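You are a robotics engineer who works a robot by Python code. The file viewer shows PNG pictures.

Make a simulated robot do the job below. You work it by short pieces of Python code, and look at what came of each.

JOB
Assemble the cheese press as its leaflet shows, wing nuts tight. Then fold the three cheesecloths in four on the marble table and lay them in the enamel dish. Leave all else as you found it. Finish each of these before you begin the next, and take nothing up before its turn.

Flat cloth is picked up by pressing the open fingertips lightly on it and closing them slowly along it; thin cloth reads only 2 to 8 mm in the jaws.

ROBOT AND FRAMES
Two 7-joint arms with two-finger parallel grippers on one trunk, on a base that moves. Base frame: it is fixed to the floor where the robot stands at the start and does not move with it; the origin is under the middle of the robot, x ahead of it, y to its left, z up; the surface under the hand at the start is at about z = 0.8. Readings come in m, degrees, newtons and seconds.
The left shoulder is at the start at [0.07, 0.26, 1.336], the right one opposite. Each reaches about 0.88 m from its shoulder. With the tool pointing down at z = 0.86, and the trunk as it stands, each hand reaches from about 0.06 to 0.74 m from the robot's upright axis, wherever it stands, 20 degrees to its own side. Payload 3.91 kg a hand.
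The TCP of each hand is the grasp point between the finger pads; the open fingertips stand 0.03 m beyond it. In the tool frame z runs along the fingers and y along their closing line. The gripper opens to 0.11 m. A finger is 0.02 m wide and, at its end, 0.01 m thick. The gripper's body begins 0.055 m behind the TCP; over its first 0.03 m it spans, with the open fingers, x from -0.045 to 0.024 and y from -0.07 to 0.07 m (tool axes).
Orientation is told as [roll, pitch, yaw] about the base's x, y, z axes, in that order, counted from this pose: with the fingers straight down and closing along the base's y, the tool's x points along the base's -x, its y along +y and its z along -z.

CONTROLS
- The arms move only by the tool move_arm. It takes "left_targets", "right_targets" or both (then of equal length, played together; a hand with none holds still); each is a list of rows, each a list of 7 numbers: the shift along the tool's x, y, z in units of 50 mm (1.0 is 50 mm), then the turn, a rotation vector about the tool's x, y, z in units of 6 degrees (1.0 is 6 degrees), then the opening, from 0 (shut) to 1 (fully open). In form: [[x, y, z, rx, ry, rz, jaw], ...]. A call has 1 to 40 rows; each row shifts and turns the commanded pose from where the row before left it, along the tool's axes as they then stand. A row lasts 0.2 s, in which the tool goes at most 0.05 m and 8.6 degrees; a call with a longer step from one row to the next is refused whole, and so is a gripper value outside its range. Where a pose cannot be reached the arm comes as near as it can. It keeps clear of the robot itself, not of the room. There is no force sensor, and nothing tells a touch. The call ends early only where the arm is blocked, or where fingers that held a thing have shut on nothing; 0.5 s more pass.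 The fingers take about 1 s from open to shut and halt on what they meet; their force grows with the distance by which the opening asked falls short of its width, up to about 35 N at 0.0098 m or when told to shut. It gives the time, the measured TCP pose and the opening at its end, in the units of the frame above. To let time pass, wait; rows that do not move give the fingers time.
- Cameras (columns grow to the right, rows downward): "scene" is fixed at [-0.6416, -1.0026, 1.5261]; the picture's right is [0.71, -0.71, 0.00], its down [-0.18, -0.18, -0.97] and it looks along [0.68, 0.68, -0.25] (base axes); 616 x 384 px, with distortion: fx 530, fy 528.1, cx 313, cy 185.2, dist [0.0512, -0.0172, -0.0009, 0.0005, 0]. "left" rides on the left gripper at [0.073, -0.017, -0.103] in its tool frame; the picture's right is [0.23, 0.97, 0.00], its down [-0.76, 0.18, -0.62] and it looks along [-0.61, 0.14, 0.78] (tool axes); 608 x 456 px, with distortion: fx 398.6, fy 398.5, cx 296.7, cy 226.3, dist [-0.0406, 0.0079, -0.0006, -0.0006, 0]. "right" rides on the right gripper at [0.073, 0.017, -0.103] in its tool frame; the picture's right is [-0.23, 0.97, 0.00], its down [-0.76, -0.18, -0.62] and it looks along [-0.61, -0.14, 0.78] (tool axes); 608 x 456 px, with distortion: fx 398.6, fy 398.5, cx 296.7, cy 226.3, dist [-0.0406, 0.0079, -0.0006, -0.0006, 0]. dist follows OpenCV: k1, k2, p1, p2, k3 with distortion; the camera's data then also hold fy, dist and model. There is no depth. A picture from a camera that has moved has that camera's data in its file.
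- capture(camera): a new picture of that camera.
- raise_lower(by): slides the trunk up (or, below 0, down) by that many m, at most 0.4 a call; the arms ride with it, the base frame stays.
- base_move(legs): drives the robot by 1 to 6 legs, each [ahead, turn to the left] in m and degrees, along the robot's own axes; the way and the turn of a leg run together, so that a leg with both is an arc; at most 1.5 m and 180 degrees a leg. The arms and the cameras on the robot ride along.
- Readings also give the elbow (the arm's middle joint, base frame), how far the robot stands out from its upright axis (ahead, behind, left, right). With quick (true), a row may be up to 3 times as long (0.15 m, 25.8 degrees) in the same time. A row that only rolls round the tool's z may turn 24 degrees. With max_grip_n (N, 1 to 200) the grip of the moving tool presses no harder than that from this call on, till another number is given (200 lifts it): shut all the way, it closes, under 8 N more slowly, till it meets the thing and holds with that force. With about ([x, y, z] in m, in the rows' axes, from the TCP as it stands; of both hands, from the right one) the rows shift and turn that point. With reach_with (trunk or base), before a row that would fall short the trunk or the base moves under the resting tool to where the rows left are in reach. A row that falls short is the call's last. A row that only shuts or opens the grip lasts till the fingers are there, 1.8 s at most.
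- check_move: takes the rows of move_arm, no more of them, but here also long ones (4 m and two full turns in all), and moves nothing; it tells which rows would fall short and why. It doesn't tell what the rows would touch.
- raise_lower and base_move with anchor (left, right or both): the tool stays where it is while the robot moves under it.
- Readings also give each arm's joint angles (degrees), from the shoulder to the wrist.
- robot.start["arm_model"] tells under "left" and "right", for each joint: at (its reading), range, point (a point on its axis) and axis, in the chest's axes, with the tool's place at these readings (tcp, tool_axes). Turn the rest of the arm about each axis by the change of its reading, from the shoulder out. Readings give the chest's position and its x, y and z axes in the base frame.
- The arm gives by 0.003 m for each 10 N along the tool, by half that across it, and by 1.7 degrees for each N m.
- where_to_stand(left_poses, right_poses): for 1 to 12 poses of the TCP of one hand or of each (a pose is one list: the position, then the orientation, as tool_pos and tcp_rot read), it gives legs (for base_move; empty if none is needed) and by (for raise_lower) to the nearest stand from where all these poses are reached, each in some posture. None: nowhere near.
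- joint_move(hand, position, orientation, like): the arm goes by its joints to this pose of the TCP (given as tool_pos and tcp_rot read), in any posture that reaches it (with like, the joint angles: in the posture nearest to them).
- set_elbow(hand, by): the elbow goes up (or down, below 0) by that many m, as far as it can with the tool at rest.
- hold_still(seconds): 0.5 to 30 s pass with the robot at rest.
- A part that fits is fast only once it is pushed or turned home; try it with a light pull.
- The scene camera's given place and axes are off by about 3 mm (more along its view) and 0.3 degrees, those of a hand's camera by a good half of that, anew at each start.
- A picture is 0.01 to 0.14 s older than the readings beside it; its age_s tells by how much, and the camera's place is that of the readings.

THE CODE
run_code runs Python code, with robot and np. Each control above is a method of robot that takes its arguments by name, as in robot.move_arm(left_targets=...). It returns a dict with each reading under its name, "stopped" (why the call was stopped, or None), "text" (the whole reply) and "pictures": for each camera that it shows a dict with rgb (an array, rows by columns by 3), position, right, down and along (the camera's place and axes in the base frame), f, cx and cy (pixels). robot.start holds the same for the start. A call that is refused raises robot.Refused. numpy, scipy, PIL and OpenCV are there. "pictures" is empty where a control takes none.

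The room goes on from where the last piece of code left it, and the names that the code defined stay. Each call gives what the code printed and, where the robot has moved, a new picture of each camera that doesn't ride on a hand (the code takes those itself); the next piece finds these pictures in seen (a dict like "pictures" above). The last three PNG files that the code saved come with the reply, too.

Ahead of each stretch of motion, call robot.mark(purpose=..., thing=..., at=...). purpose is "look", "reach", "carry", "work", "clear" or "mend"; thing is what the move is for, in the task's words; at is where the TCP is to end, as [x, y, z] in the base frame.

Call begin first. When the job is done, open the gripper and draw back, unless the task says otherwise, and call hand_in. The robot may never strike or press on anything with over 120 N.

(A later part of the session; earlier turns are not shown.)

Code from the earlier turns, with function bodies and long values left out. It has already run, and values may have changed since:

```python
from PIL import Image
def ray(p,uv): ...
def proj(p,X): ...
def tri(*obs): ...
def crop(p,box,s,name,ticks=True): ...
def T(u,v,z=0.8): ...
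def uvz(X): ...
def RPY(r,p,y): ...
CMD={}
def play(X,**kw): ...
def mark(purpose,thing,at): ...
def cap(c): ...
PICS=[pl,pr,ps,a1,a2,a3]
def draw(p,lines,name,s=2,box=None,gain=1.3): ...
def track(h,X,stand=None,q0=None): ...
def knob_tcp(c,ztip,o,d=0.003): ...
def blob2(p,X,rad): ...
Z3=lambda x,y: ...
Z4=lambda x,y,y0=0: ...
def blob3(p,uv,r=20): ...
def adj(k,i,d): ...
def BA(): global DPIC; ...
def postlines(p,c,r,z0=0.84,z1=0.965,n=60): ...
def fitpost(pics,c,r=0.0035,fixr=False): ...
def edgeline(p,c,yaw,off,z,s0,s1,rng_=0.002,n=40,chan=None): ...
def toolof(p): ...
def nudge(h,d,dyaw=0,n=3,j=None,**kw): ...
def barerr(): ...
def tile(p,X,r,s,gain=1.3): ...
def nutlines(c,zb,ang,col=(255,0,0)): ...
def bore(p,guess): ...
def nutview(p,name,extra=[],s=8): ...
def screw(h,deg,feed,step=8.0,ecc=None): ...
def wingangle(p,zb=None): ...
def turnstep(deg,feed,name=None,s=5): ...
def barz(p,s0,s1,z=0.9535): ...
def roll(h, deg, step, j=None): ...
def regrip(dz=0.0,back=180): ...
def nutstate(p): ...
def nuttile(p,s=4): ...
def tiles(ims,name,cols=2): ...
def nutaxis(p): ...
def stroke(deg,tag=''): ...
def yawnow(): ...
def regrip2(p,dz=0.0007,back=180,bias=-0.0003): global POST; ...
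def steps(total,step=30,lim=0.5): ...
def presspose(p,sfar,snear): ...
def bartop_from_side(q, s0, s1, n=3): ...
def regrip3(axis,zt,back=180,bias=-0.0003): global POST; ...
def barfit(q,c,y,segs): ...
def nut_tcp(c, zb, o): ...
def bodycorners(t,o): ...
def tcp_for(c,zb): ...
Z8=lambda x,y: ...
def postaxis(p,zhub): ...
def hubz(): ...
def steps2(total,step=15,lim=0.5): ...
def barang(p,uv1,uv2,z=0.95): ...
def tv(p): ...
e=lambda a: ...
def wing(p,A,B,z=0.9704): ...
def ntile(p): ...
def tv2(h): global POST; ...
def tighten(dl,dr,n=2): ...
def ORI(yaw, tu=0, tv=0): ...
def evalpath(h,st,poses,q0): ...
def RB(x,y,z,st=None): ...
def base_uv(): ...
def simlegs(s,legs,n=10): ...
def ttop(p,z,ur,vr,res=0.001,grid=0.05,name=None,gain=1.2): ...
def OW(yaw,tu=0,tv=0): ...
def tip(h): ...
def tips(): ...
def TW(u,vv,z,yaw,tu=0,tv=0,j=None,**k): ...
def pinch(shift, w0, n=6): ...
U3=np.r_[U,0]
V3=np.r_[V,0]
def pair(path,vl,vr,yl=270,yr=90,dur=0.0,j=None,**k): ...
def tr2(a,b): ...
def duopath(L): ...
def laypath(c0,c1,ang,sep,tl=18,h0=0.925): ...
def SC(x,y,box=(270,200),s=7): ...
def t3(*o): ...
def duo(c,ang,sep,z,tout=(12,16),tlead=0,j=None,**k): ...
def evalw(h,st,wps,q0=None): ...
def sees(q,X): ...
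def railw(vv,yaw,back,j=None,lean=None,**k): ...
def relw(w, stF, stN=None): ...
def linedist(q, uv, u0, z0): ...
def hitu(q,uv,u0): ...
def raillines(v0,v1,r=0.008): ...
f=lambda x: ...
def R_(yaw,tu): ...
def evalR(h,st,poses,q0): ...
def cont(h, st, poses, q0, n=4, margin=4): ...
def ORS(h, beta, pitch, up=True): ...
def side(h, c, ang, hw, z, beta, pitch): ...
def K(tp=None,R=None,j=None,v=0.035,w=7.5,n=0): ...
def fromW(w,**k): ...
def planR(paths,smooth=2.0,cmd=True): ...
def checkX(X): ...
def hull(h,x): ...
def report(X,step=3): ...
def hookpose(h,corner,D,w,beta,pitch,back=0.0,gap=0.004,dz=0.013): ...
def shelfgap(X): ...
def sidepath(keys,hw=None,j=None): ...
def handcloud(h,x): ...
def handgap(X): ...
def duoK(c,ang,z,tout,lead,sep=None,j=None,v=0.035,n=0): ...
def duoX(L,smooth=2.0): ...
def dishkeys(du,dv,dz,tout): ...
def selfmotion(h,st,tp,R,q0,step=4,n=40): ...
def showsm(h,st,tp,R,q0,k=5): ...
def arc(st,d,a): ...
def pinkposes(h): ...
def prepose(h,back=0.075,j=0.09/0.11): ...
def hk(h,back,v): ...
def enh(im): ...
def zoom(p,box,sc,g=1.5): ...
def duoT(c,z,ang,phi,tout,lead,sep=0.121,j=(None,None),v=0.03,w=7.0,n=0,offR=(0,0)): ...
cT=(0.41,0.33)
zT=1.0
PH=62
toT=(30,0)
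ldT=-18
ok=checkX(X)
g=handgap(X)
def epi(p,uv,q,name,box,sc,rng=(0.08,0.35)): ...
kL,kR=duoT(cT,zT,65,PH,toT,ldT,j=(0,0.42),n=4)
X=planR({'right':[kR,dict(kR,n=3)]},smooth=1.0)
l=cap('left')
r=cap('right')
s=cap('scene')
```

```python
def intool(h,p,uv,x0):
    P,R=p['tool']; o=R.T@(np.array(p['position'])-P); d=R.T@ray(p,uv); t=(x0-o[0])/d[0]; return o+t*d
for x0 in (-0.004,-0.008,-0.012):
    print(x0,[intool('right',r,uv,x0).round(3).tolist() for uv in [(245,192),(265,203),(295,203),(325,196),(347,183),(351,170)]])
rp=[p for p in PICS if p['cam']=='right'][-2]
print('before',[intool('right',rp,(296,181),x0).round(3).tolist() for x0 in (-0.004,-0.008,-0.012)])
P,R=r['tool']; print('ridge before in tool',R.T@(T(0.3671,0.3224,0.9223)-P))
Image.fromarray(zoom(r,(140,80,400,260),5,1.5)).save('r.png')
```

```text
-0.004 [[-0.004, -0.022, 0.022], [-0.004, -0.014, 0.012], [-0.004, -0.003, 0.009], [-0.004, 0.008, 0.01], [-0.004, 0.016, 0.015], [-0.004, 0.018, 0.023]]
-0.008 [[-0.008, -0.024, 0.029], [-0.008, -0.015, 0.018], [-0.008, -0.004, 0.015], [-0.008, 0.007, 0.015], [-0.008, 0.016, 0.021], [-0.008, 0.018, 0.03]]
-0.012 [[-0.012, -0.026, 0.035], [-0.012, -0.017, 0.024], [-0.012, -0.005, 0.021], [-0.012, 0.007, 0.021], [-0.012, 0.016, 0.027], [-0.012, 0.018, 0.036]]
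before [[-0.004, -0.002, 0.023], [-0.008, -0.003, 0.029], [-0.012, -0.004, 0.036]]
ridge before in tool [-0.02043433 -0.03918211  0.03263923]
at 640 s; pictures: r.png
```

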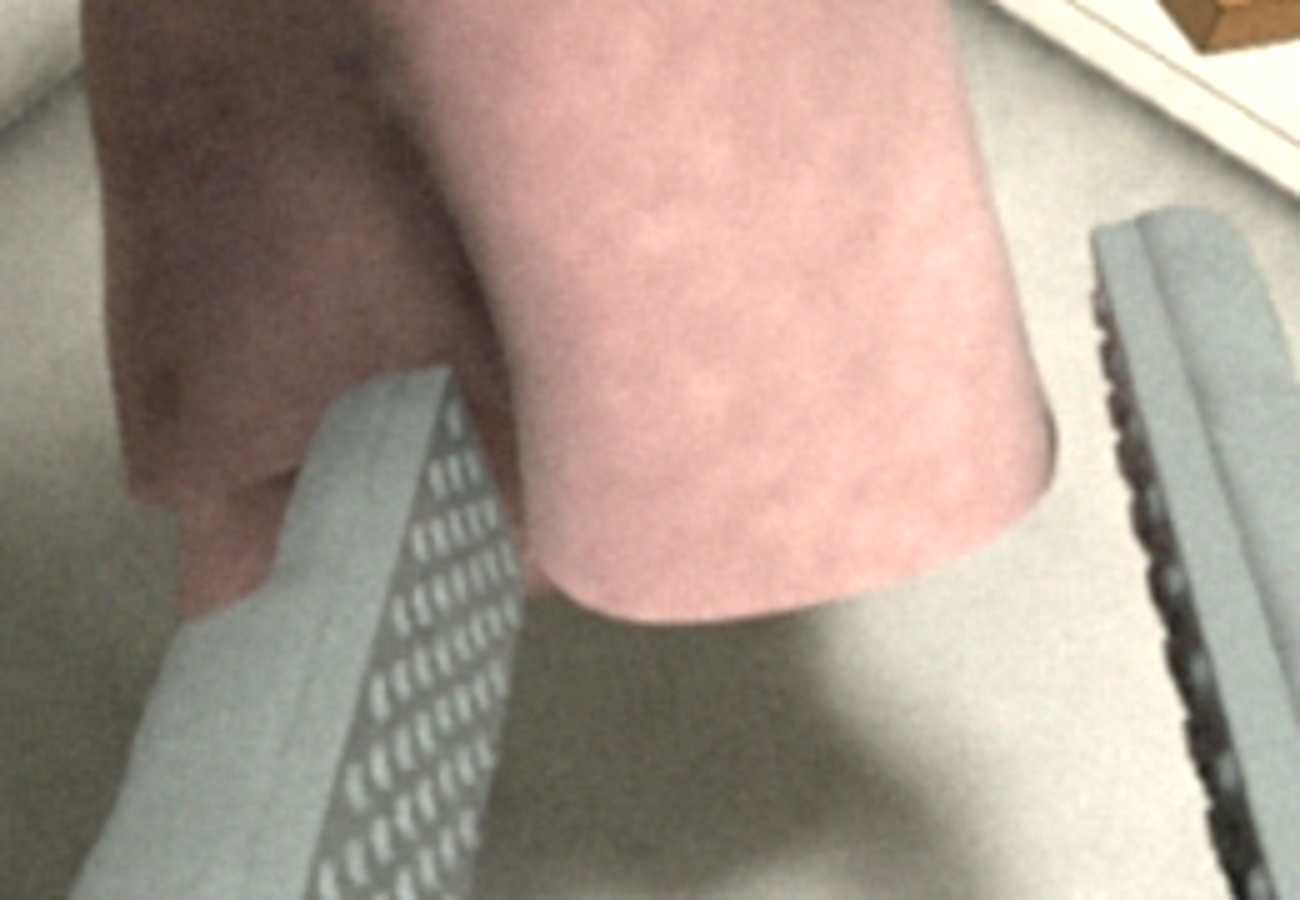

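```python
kL,kR=duoT(cT,zT,65,PH,toT,ldT,j=(0,0.0),n=5,offR=(0.005,0.003))
X=planR({'right':[kR,dict(kR,n=1)]},smooth=0.5); print(play(X)); tips()
SEP=0.116
cT2=(0.412,0.325); zT2=1.01
X=duoX([duoT(cT2,zT2,65,38,(20,10),-8,sep=SEP,w=4,v=0.012)]); ok=checkX(X); print(handgap(X).min())
if ok: print(play(X)); tips()
l=cap('left'); r=cap('right'); s=cap('scene')
Image.fromarray(np.hstack([zoom(l,(40,0,420,300),2),zoom(r,(90,0,470,300),2)])).save('l.png'); crop(s,(310,190,390,270),10,'s.png')
```

```text
True
tips L [0.4223 0.3555 1.0529] R [0.4013 0.3073 0.9496] w 0.0031 0.0085
7 rows: every row is in reach
0.028
True
tips L [0.4318 0.3663 1.0448] R [0.3929 0.2838 0.9742] w 0.0031 0.0088
at 649 s; pictures: scene, l.png, s.png
```

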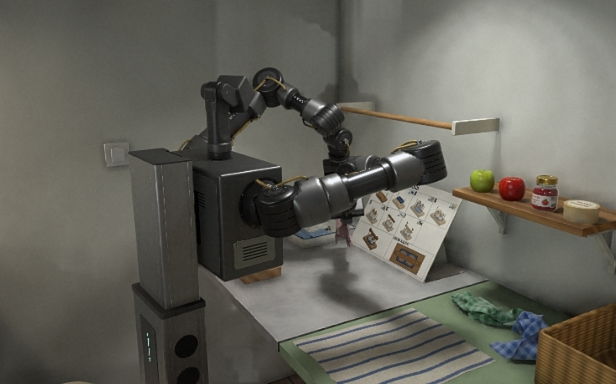

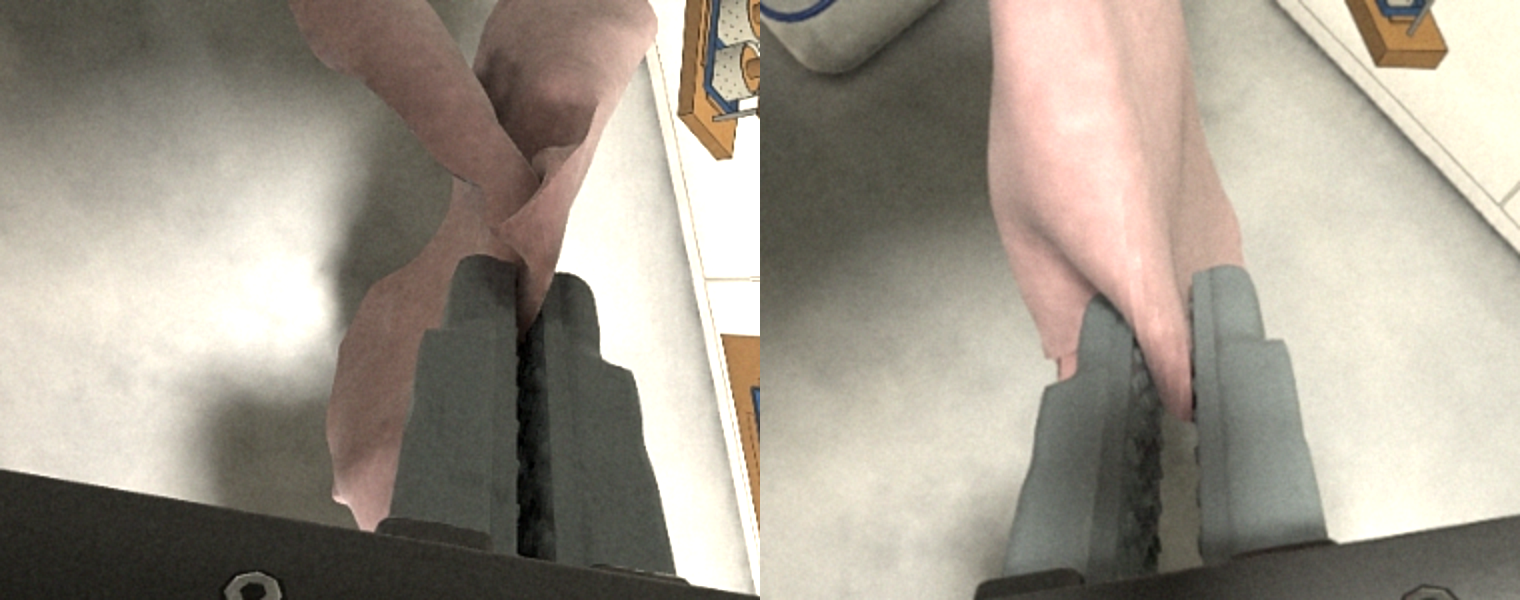

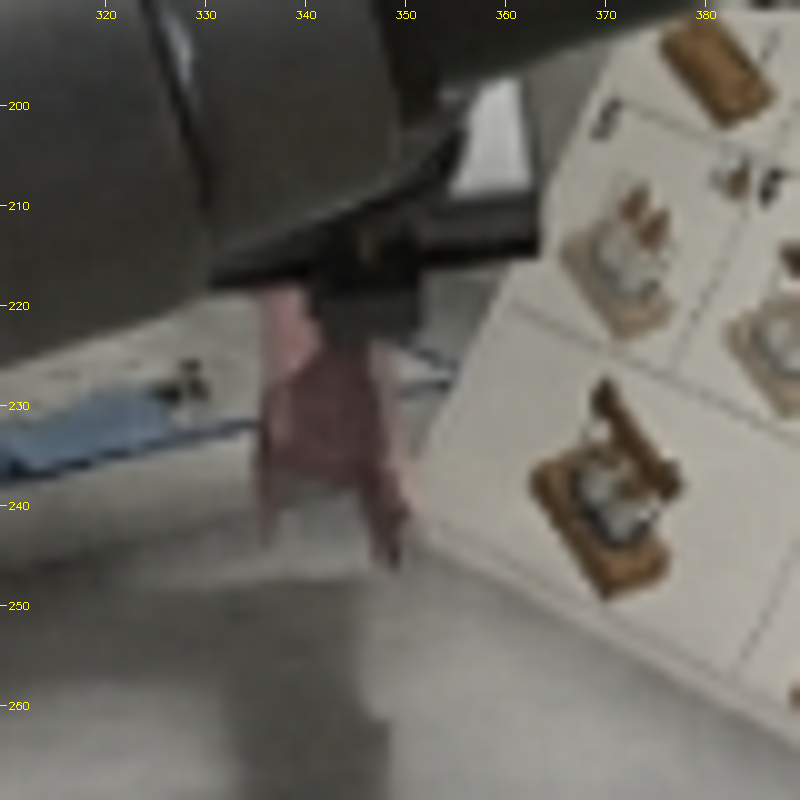

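```python
print('R tips in scene',proj(s,np.array([tip('right')])) if np.ndim(tip('right'))==1 else None, tip('right'))
for to,phi,adv in [((23,3),48,0.038),((23,7),48,0.038),((22,10),47,0.04)]:
    ka=duoT(cT2,zT2,65,phi,to,-3,sep=SEP,w=4,v=0.012)
    kb=duoT(cT2,zT2,65,phi,to,-3,sep=SEP,w=4,v=0.012,j=(0,0.55),offR=(0.002,adv))
    X=duoX([ka,kb]); checkX(X); print(to,phi,handgap(X))
    for h in X:
        t=track(h,X[h])[-1]; print('  ',h,t[0].round(0),[uvz(p).round(2) for p in t[2]][3:])
```

```text
R tips in scene [[257.52691502 223.17149464]] [0.3929 0.2838 0.9742]
8 rows: every row is in reach
(23, 3) 48 [0.04  0.038 0.033 0.027 0.022 0.017 0.011 0.008 0.006]
   left [ 134.   -9. -123.   92.  -73.   28.   56.] [array([0.22, 0.44, 1.4 ]), array([0.33, 0.25, 1.3 ]), array([0.38, 0.28, 1.25]), array([0.39, 0.3 , 1.2 ])]
   right [  96.   24. -103.  122.  -36.  -33.  -62.] [array([ 0.37, -0.11,  1.19]), array([0.34, 0.12, 1.14]), array([0.33, 0.17, 1.08]), array([0.35, 0.2 , 1.05])]
8 rows: every row is in reach
(23, 7) 48 [0.04  0.039 0.038 0.036 0.032 0.027 0.021 0.017 0.015]
   left [ 134.   -9. -123.   92.  -73.   28.   56.] [array([0.22, 0.44, 1.4 ]), array([0.33, 0.25, 1.3 ]), array([0.38, 0.28, 1.25]), array([0.39, 0.3 , 1.2 ])]
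   right [  93.   26. -102.  123.  -31.  -36.  -68.] [array([ 0.37, -0.12,  1.17]), array([0.34, 0.1 , 1.12]), array([0.32, 0.16, 1.07]), array([0.35, 0.2 , 1.04])]
8 rows: every row is in reach
(22, 10) 47 [0.04  0.04  0.041 0.042 0.039 0.033 0.027 0.021 0.02 ]
   left [ 134.   -9. -123.   93.  -73.   28.   56.] [array([0.22, 0.44, 1.4 ]), array([0.33, 0.25, 1.3 ]), array([0.38, 0.28, 1.25]), array([0.39, 0.3 , 1.2 ])]
   right [  91.   27. -101.  124.  -29.  -37.  -72.] [array([ 0.37, -0.13,  1.15]), array([0.34, 0.1 , 1.11]), array([0.32, 0.16, 1.07]), array([0.35, 0.2 , 1.04])]
at 650 s; pictures: scene
```

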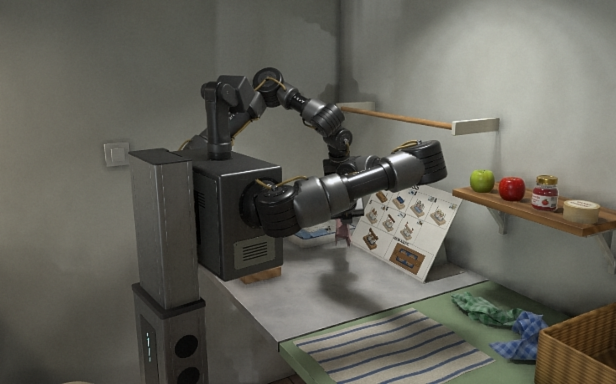

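```python
to=(22,10); phi=47
X=duoX([duoT(cT2,zT2,65,phi,to,-3,sep=SEP,w=3,v=0.01)]); print(play(X)); tips()
l=cap('left'); r=cap('right'); s=cap('scene')
Image.fromarray(np.hstack([zoom(l,(40,0,420,300),2),zoom(r,(90,0,470,300),2)])).save('l.png')
draw(s,[([T(*tip('right'))],(0,255,0))],'s.png',10,(310,190,390,270),1.4)
```

```text
True
tips L [0.4286 0.3609 1.052 ] R [0.3956 0.2892 0.9675] w 0.0031 0.0088
at 652 s; pictures: scene, l.png, s.png
```

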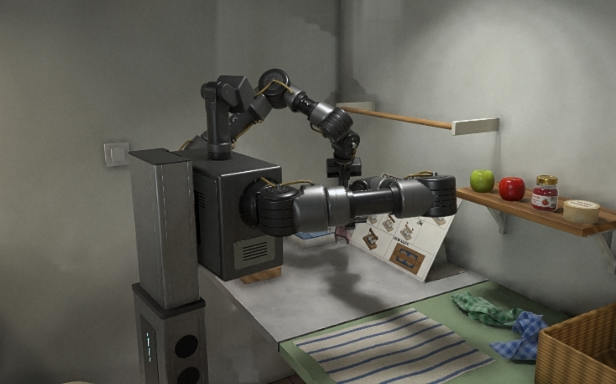

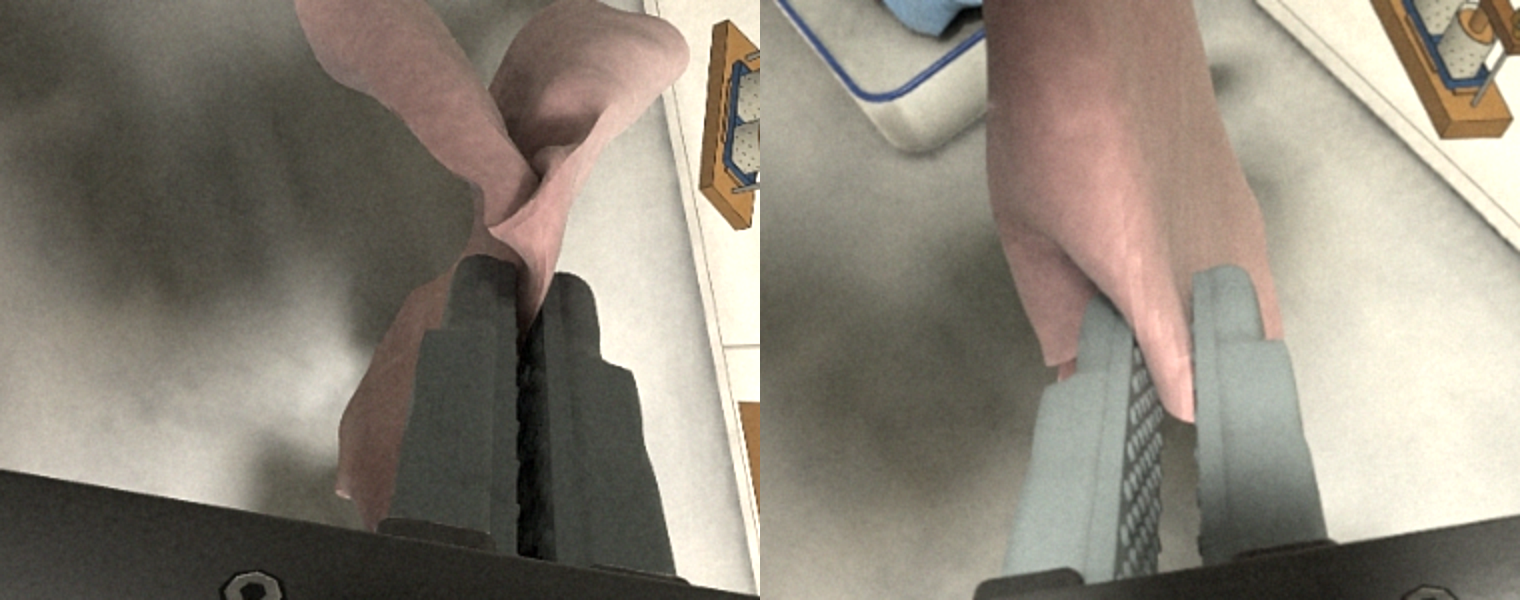

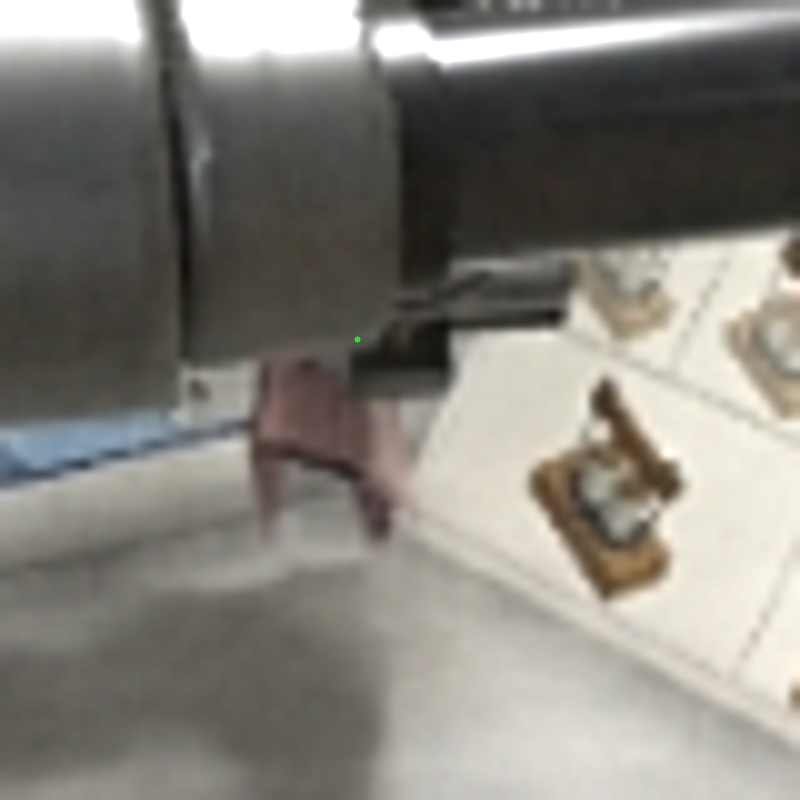

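```python
nn=np.cos(np.radians(155))*U3+np.sin(np.radians(155))*V3
kR=duoT(cT2,zT2,65,phi,to,-3,sep=SEP,j=(0,0.66),offR=(0.0,0.004),n=4)[1]; kR['tp']=kR['tp']+0.012*nn
X=planR({'right':[kR,dict(kR,n=2)]},smooth=1.0); print(play(X)); tips()
l=cap('left'); r=cap('right'); s=cap('scene')
Image.fromarray(np.hstack([zoom(l,(40,0,420,300),2),zoom(r,(90,0,470,300),2)])).save('l.png')
draw(s,[([T(*tip('right'))],(0,255,0))],'s.png',10,(310,190,390,270),1.4)
```

```text
True
tips L [0.4289 0.3603 1.0517] R [0.3864 0.2968 0.9652] w 0.0031 0.0728
at 654 s; pictures: scene, l.png, s.png
```

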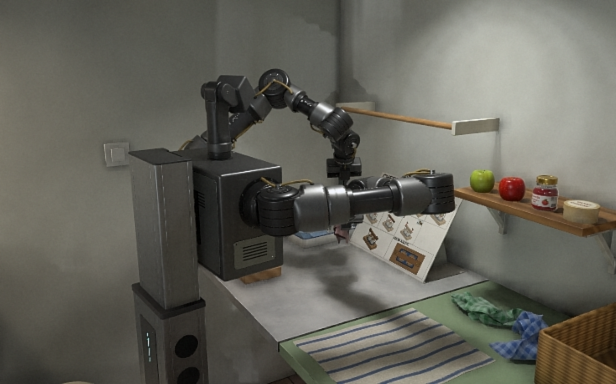

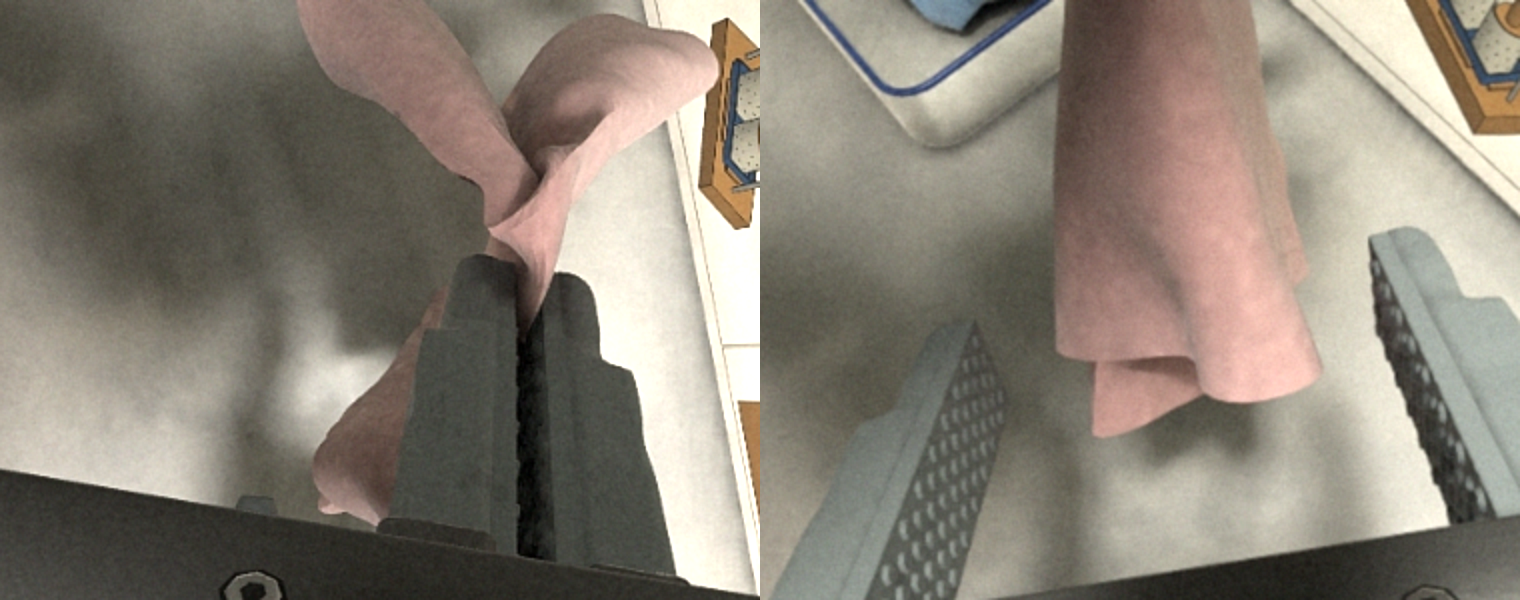

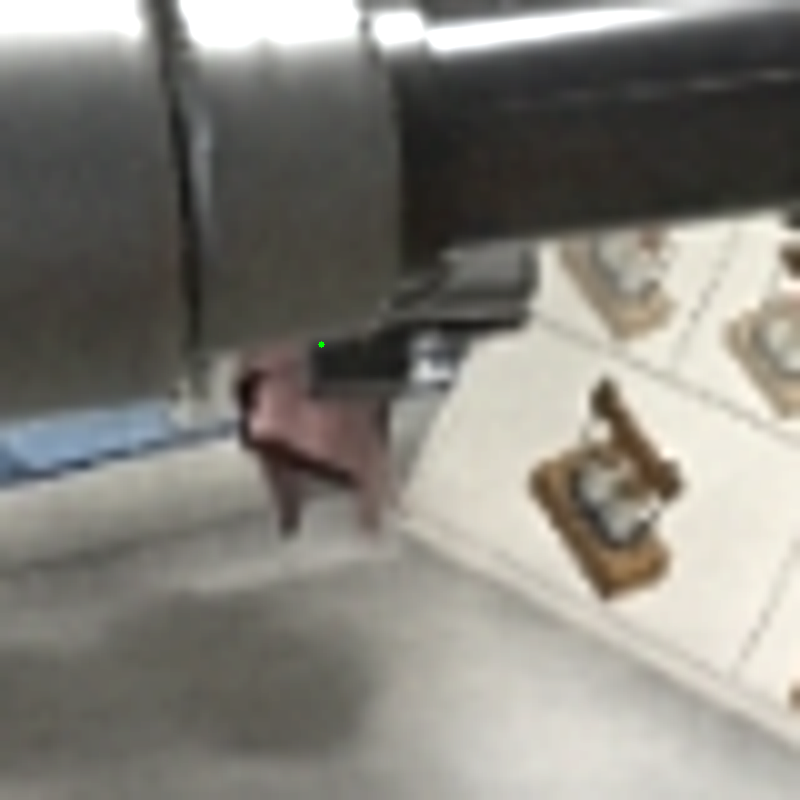

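```python
P,R=r['tool']
Xr,res=tri((l,(201.5,255.5)),(r,(258.5,218))); print('inner ridge tip',uvz(Xr),res,R.T@(Xr-P))
Xr2,res=tri((s,(334.8,233.5)),(r,(258.5,218))); print('  (scene)',uvz(Xr2),res,R.T@(Xr2-P))
Xs,res=tri((l,(199,241)),(r,(239,177))); print('outer left shoulder',uvz(Xs),res,R.T@(Xs-P))
Xs,res=tri((s,(346,238)),(r,(312,197))); print('inner right',uvz(Xs),res,R.T@(Xs-P))
for x0 in (-0.004,-0.010,-0.016):
    print(x0,[intool('right',r,uv,x0).round(3).tolist() for uv in [(239,177),(305,178),(315,196),(340,201),(370,188)]])
print('left tips in tool',R.T@(T(*tip('left'))-P))
Image.fromarray(np.hstack([zoom(l,(170,200,260,290),8,1.8),zoom(r,(220,130,400,250),6,1.5)])).save('r.png')
```

```text
inner ridge tip [0.3608 0.3001 0.9363] [0.0, 0.0] [-0.02817487 -0.02528646  0.03810553]
  (scene) [0.3613 0.3    0.9355] [0.0007, 0.0007] [-0.02879023 -0.02488344  0.03865226]
outer left shoulder [0.3647 0.3143 0.9508] [0.0005, 0.0005] [-0.00808232 -0.02781113  0.04213238]
inner right [0.3945 0.2965 0.916 ] [0.0082, 0.0082] [-0.03939811  0.00561844  0.05997826]
-0.004 [[-0.004, -0.026, 0.035], [-0.004, 0.001, 0.024], [-0.004, 0.004, 0.011], [-0.004, 0.013, 0.005], [-0.004, 0.023, 0.009]]
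-0.01 [[-0.01, -0.029, 0.045], [-0.01, -0.0, 0.034], [-0.01, 0.003, 0.02], [-0.01, 0.012, 0.014], [-0.01, 0.024, 0.018]]
-0.016 [[-0.016, -0.033, 0.056], [-0.016, -0.001, 0.044], [-0.016, 0.003, 0.029], [-0.016, 0.012, 0.022], [-0.016, 0.024, 0.027]]
left tips in tool [0.11370341 0.01184531 0.04625055]
at 654 s; pictures: r.png
```

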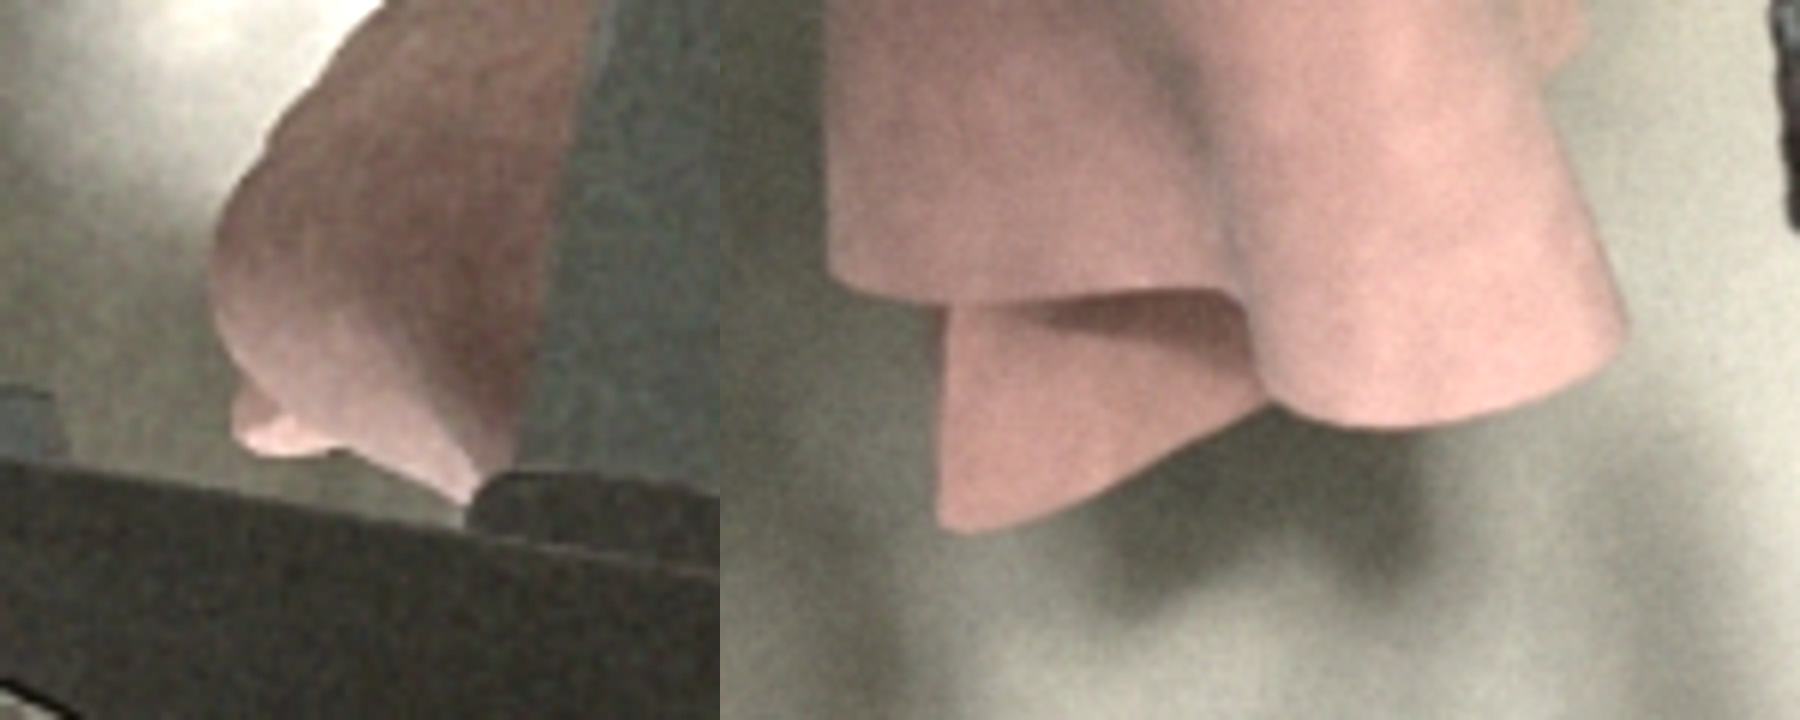

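```python
p0,o0=CMD['right']; Rr=RPY(*o0); tp0=p0+0.03*Rr[:,2]
def kr(dx,dy,dz,j,**k):
    d=dict(tp=tp0+Rr@np.array([dx,dy,dz]),R=Rr,j=j,v=0.012,w=7,n=0); d.update(k); return d
X=planR({'right':[kr(-0.004,-0.002,0.034,0.66),kr(-0.004,0.004,0.034,0.2,n=6)]},smooth=1.0)
XX={'right':X['right'],'left':np.tile(np.r_[CMD['left'][0],CMD['left'][1],0],(len(X['right']),1))}; print(handgap(XX)); ok=checkX(X)
if ok: print(play(X)); tips()
l=cap('left'); r=cap('right'); s=cap('scene')
Image.fromarray(np.hstack([zoom(l,(40,0,420,300),2),zoom(r,(90,0,470,300),2)])).save('l.png')
Image.fromarray(zoom(r,(200,110,400,300),5,1.6)).save('r.png')
draw(s,[([T(*tip('right'))],(0,255,0))],'s.png',10,(310,190,390,270),1.4)
```

```text
[0.041 0.038 0.033 0.028 0.026 0.026 0.026 0.026 0.026 0.026 0.026]
10 rows: every row is in reach
True
tips L [0.429  0.3605 1.0517] R [0.4025 0.3185 0.9432] w 0.0031 0.0201
at 663 s; pictures: scene, l.png, r.png, s.png
```

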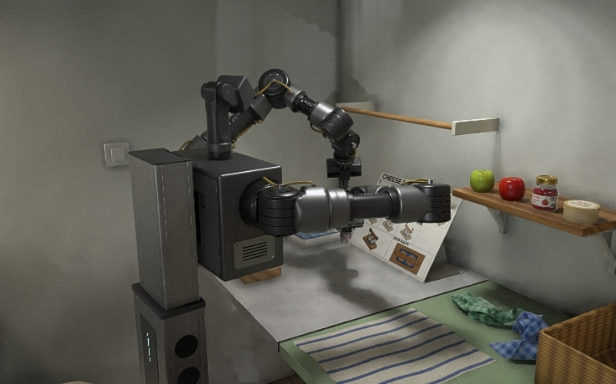

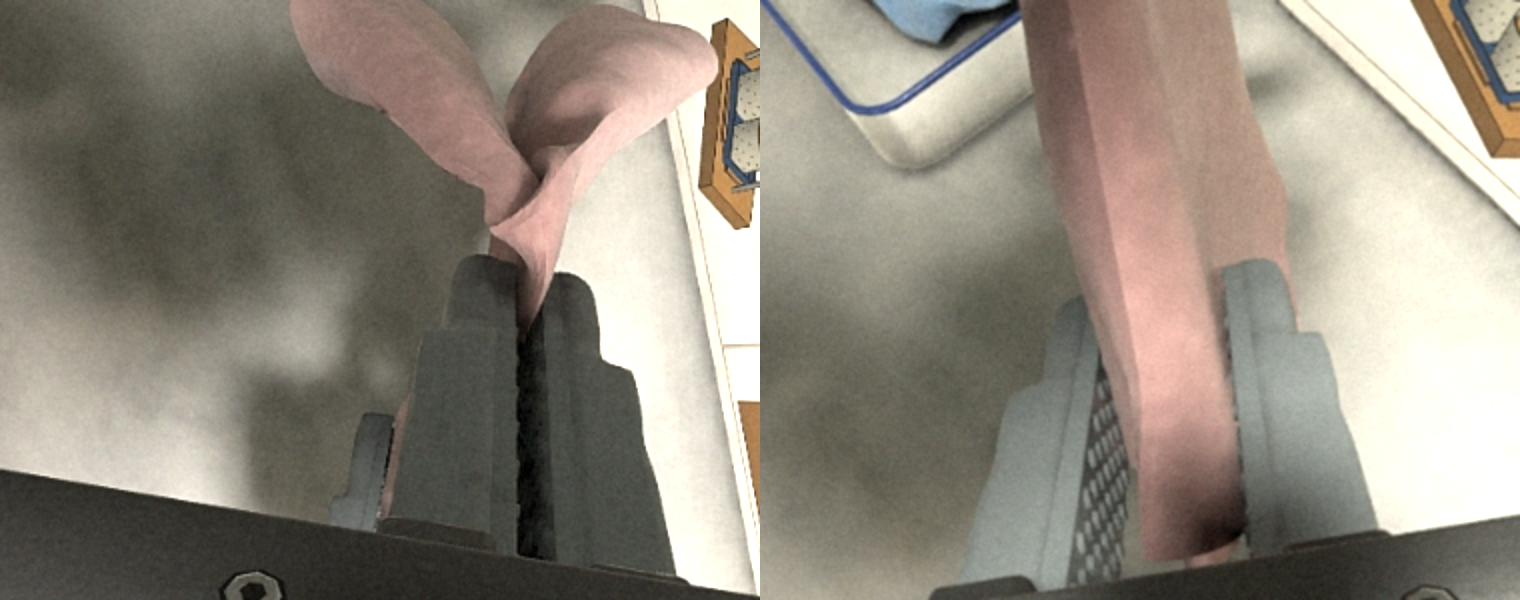

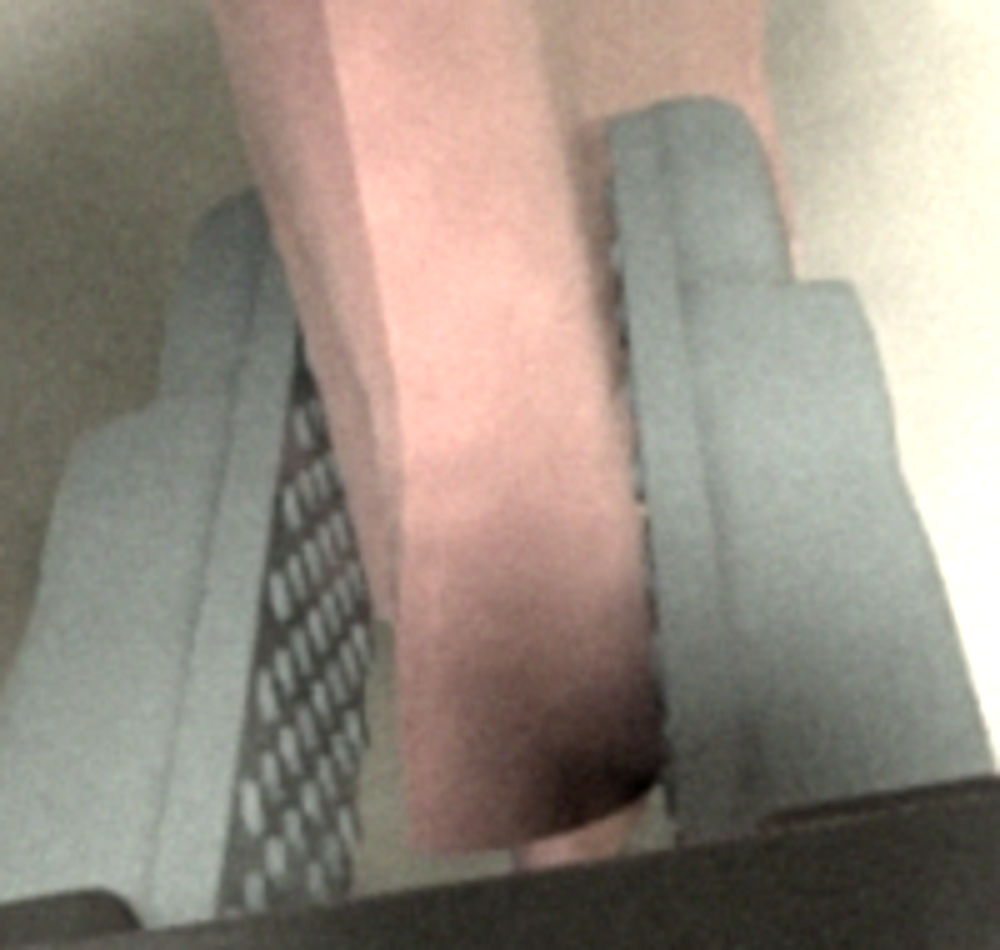

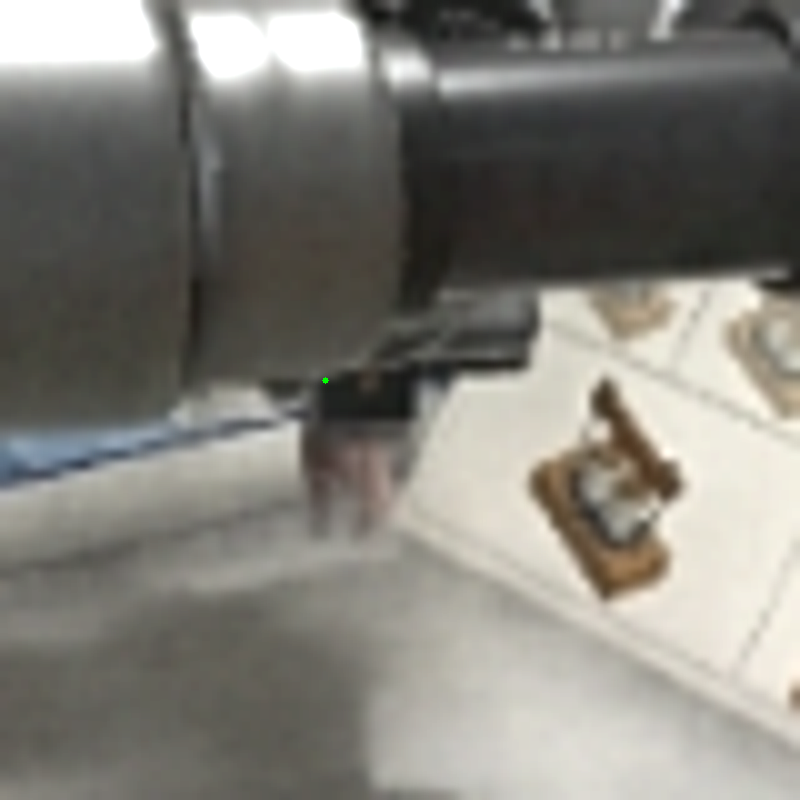

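```python
X=planR({'right':[kr(-0.004,0.004,0.034,0.09,n=2),kr(-0.004,0.004,0.034,0.0,n=1),kr(-0.004,0.004,0.034,0.0,n=2)]},smooth=0.01)
print(X['right'][:,6].round(2)); print(play(X)); tips()
l=cap('left'); r=cap('right'); s=cap('scene')
Image.fromarray(np.hstack([zoom(l,(40,0,420,300),2),zoom(r,(90,0,470,300),2)])).save('l.png')
Image.fromarray(zoom(r,(200,110,400,300),5,1.6)).save('r.png')
```

```text
[0.2  0.15 0.11 0.04 0.   0.   0.  ]
True
tips L [0.4289 0.3604 1.0516] R [0.4027 0.3174 0.9437] w 0.0031 0.0037
at 665 s; pictures: scene, l.png, r.png
```

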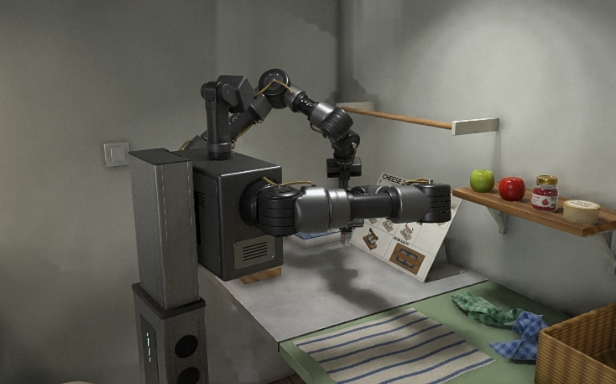

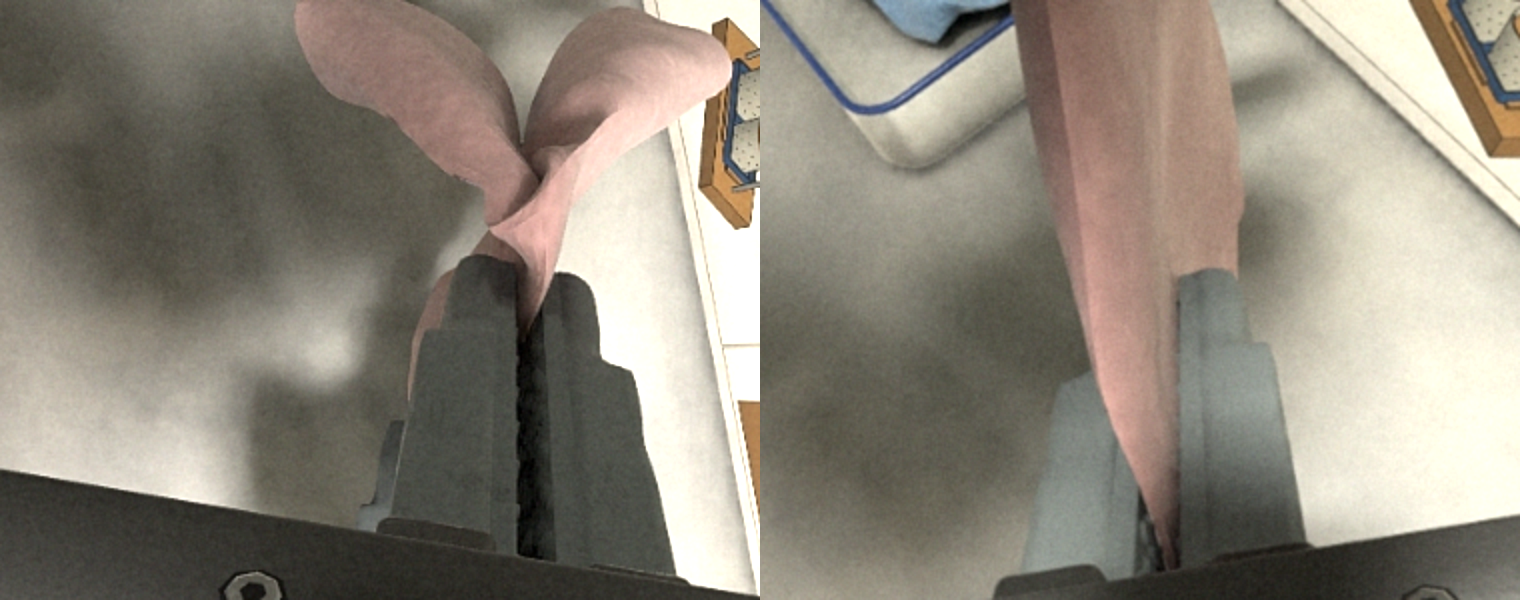

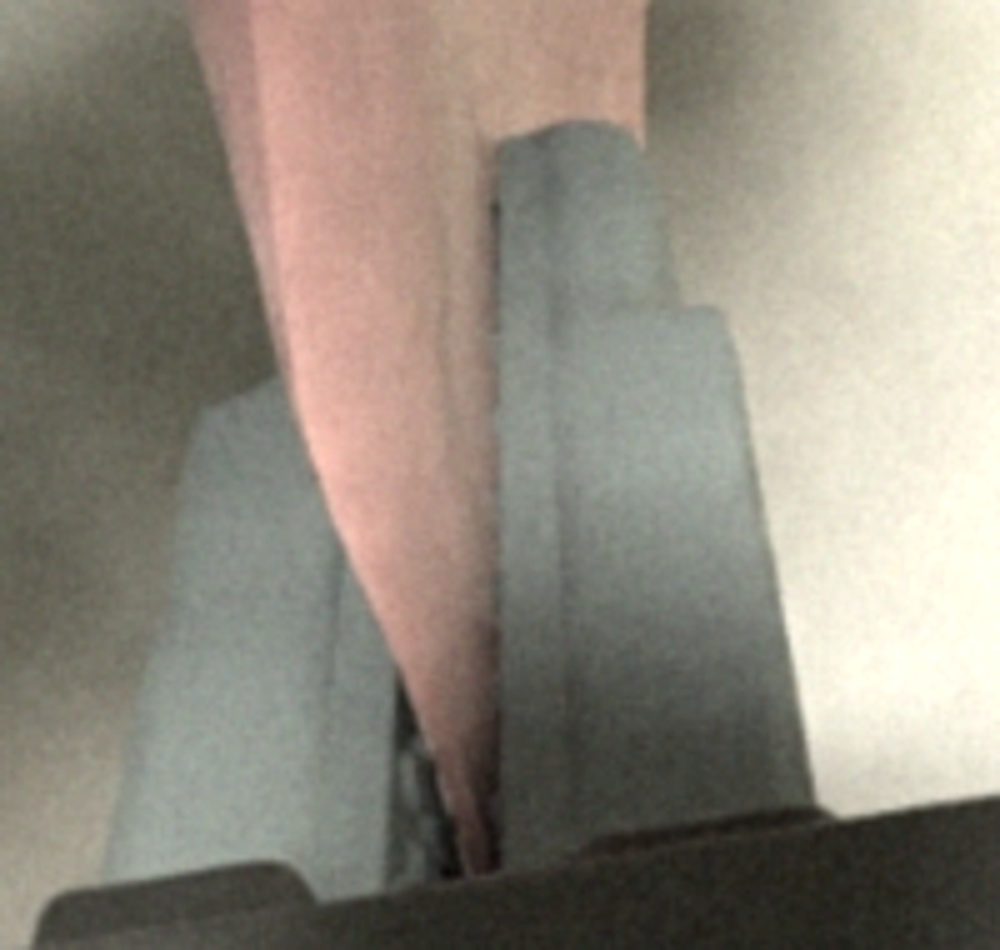

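```python
SEP=0.118
X=duoX([duoT((0.418,0.31),0.985,65,40,(33,-2),-12,sep=SEP,w=6,v=0.02),duoT((0.425,0.272),0.945,65,14,(26,4),-28,sep=SEP,w=6,v=0.02)]); ok=checkX(X); report(X,2); g=handgap(X); print(g)
if ok and g.min()>0.015: print(play(X)); tips()
l=cap('left'); r=cap('right'); s=cap('scene')
Image.fromarray(np.hstack([zoom(l,(40,0,420,300),2),zoom(r,(90,0,470,300),2)])).save('l.png')
crop(s,(320,205,400,285),10,'s.png')
```

```text
10 rows: every row is in reach
left hand u 0.323 0.492 v 0.251 0.488 z min 0.953 | elbow u max 0.26 v 0.44 0.64 ik 0.0
right hand u 0.269 0.436 v 0.14 0.328 z min 0.923 | elbow u max 0.37 v -0.13 0.04 ik 0.0
[0.026 0.026 0.026 0.027 0.029 0.03  0.03  0.032 0.033 0.035 0.035]
True
tips L [0.4481 0.3215 0.959 ] R [0.4024 0.2195 0.9304] w 0.0031 0.0037
at 668 s; pictures: scene, l.png, s.png
```

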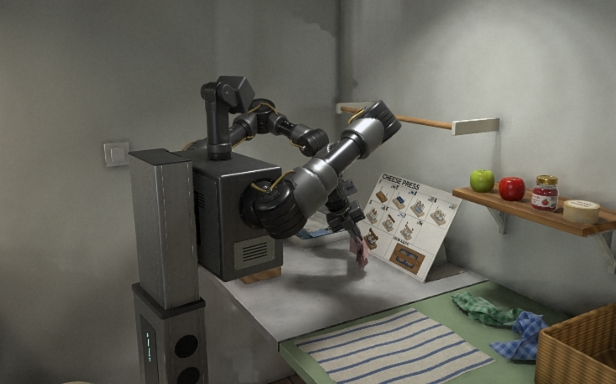

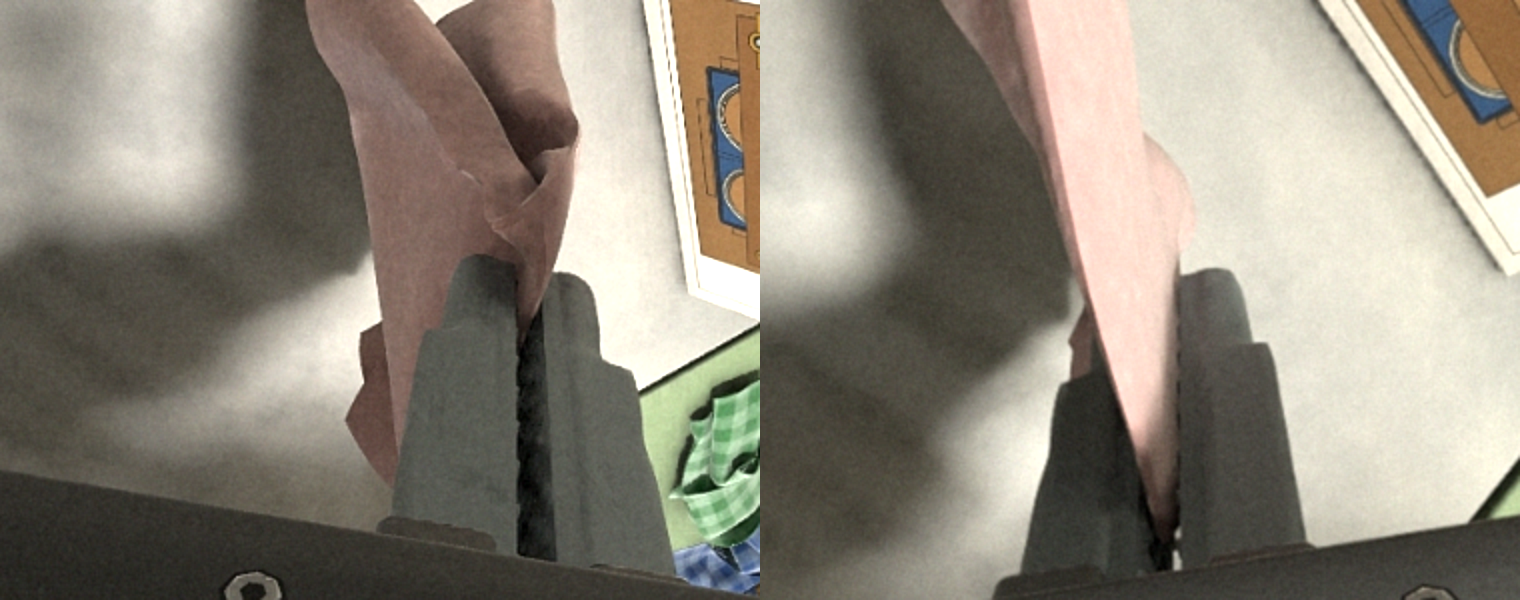

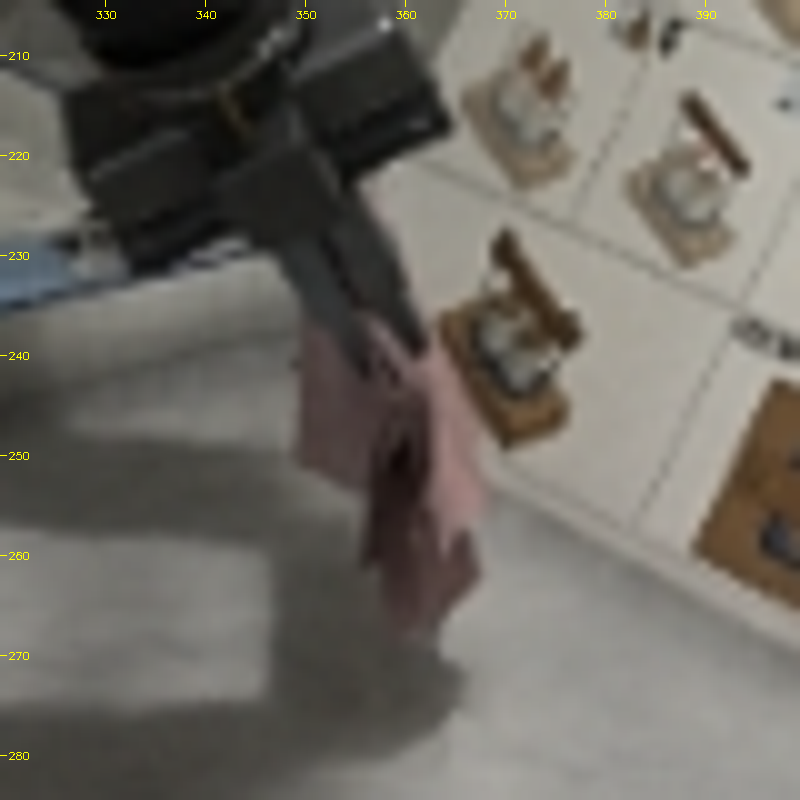

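```python
X=duoX([duoT((0.345,0.318),0.835,65,13,(25,5),-26,sep=SEP,v=0.022)]); ok=checkX(X); report(X,2)
print(hull('right',X['right'][-1]).round(3)[:8])
if ok:
    mark('work','pink cheesecloth',T(0.345,0.318,0.86)); print(play(X)); tips()
l=cap('left'); r=cap('right'); s=cap('scene')
Image.fromarray(np.hstack([l['rgb'],r['rgb']])).save('l.png'); crop(s,(290,220,390,300),9,'s.png')
a=ttop(l,0.808,(0.2,0.52),(0.15,0.5),0.0007); b=ttop(r,0.808,(0.2,0.52),(0.15,0.5),0.0007)
Image.fromarray(np.hstack([a,b])).save('r.png')
```

```text
9 rows: every row is in reach
left hand u 0.259 0.492 v 0.288 0.532 z min 0.842 | elbow u max 0.26 v 0.64 0.68 ik 0.0
right hand u 0.191 0.416 v 0.141 0.348 z min 0.814 | elbow u max 0.33 v 0.05 0.16 ik 0.0
[[0.206 0.253 0.851]
 [0.191 0.25  0.876]
 [0.314 0.187 0.911]
 [0.299 0.185 0.936]
 [0.232 0.314 0.872]
 [0.216 0.311 0.897]
 [0.34  0.248 0.931]
 [0.324 0.246 0.957]]
True
tips L [0.368  0.3679 0.8482] R [0.323  0.2653 0.822 ] w 0.0031 0.0037
at 670 s; pictures: scene, l.png, s.png, r.png
```

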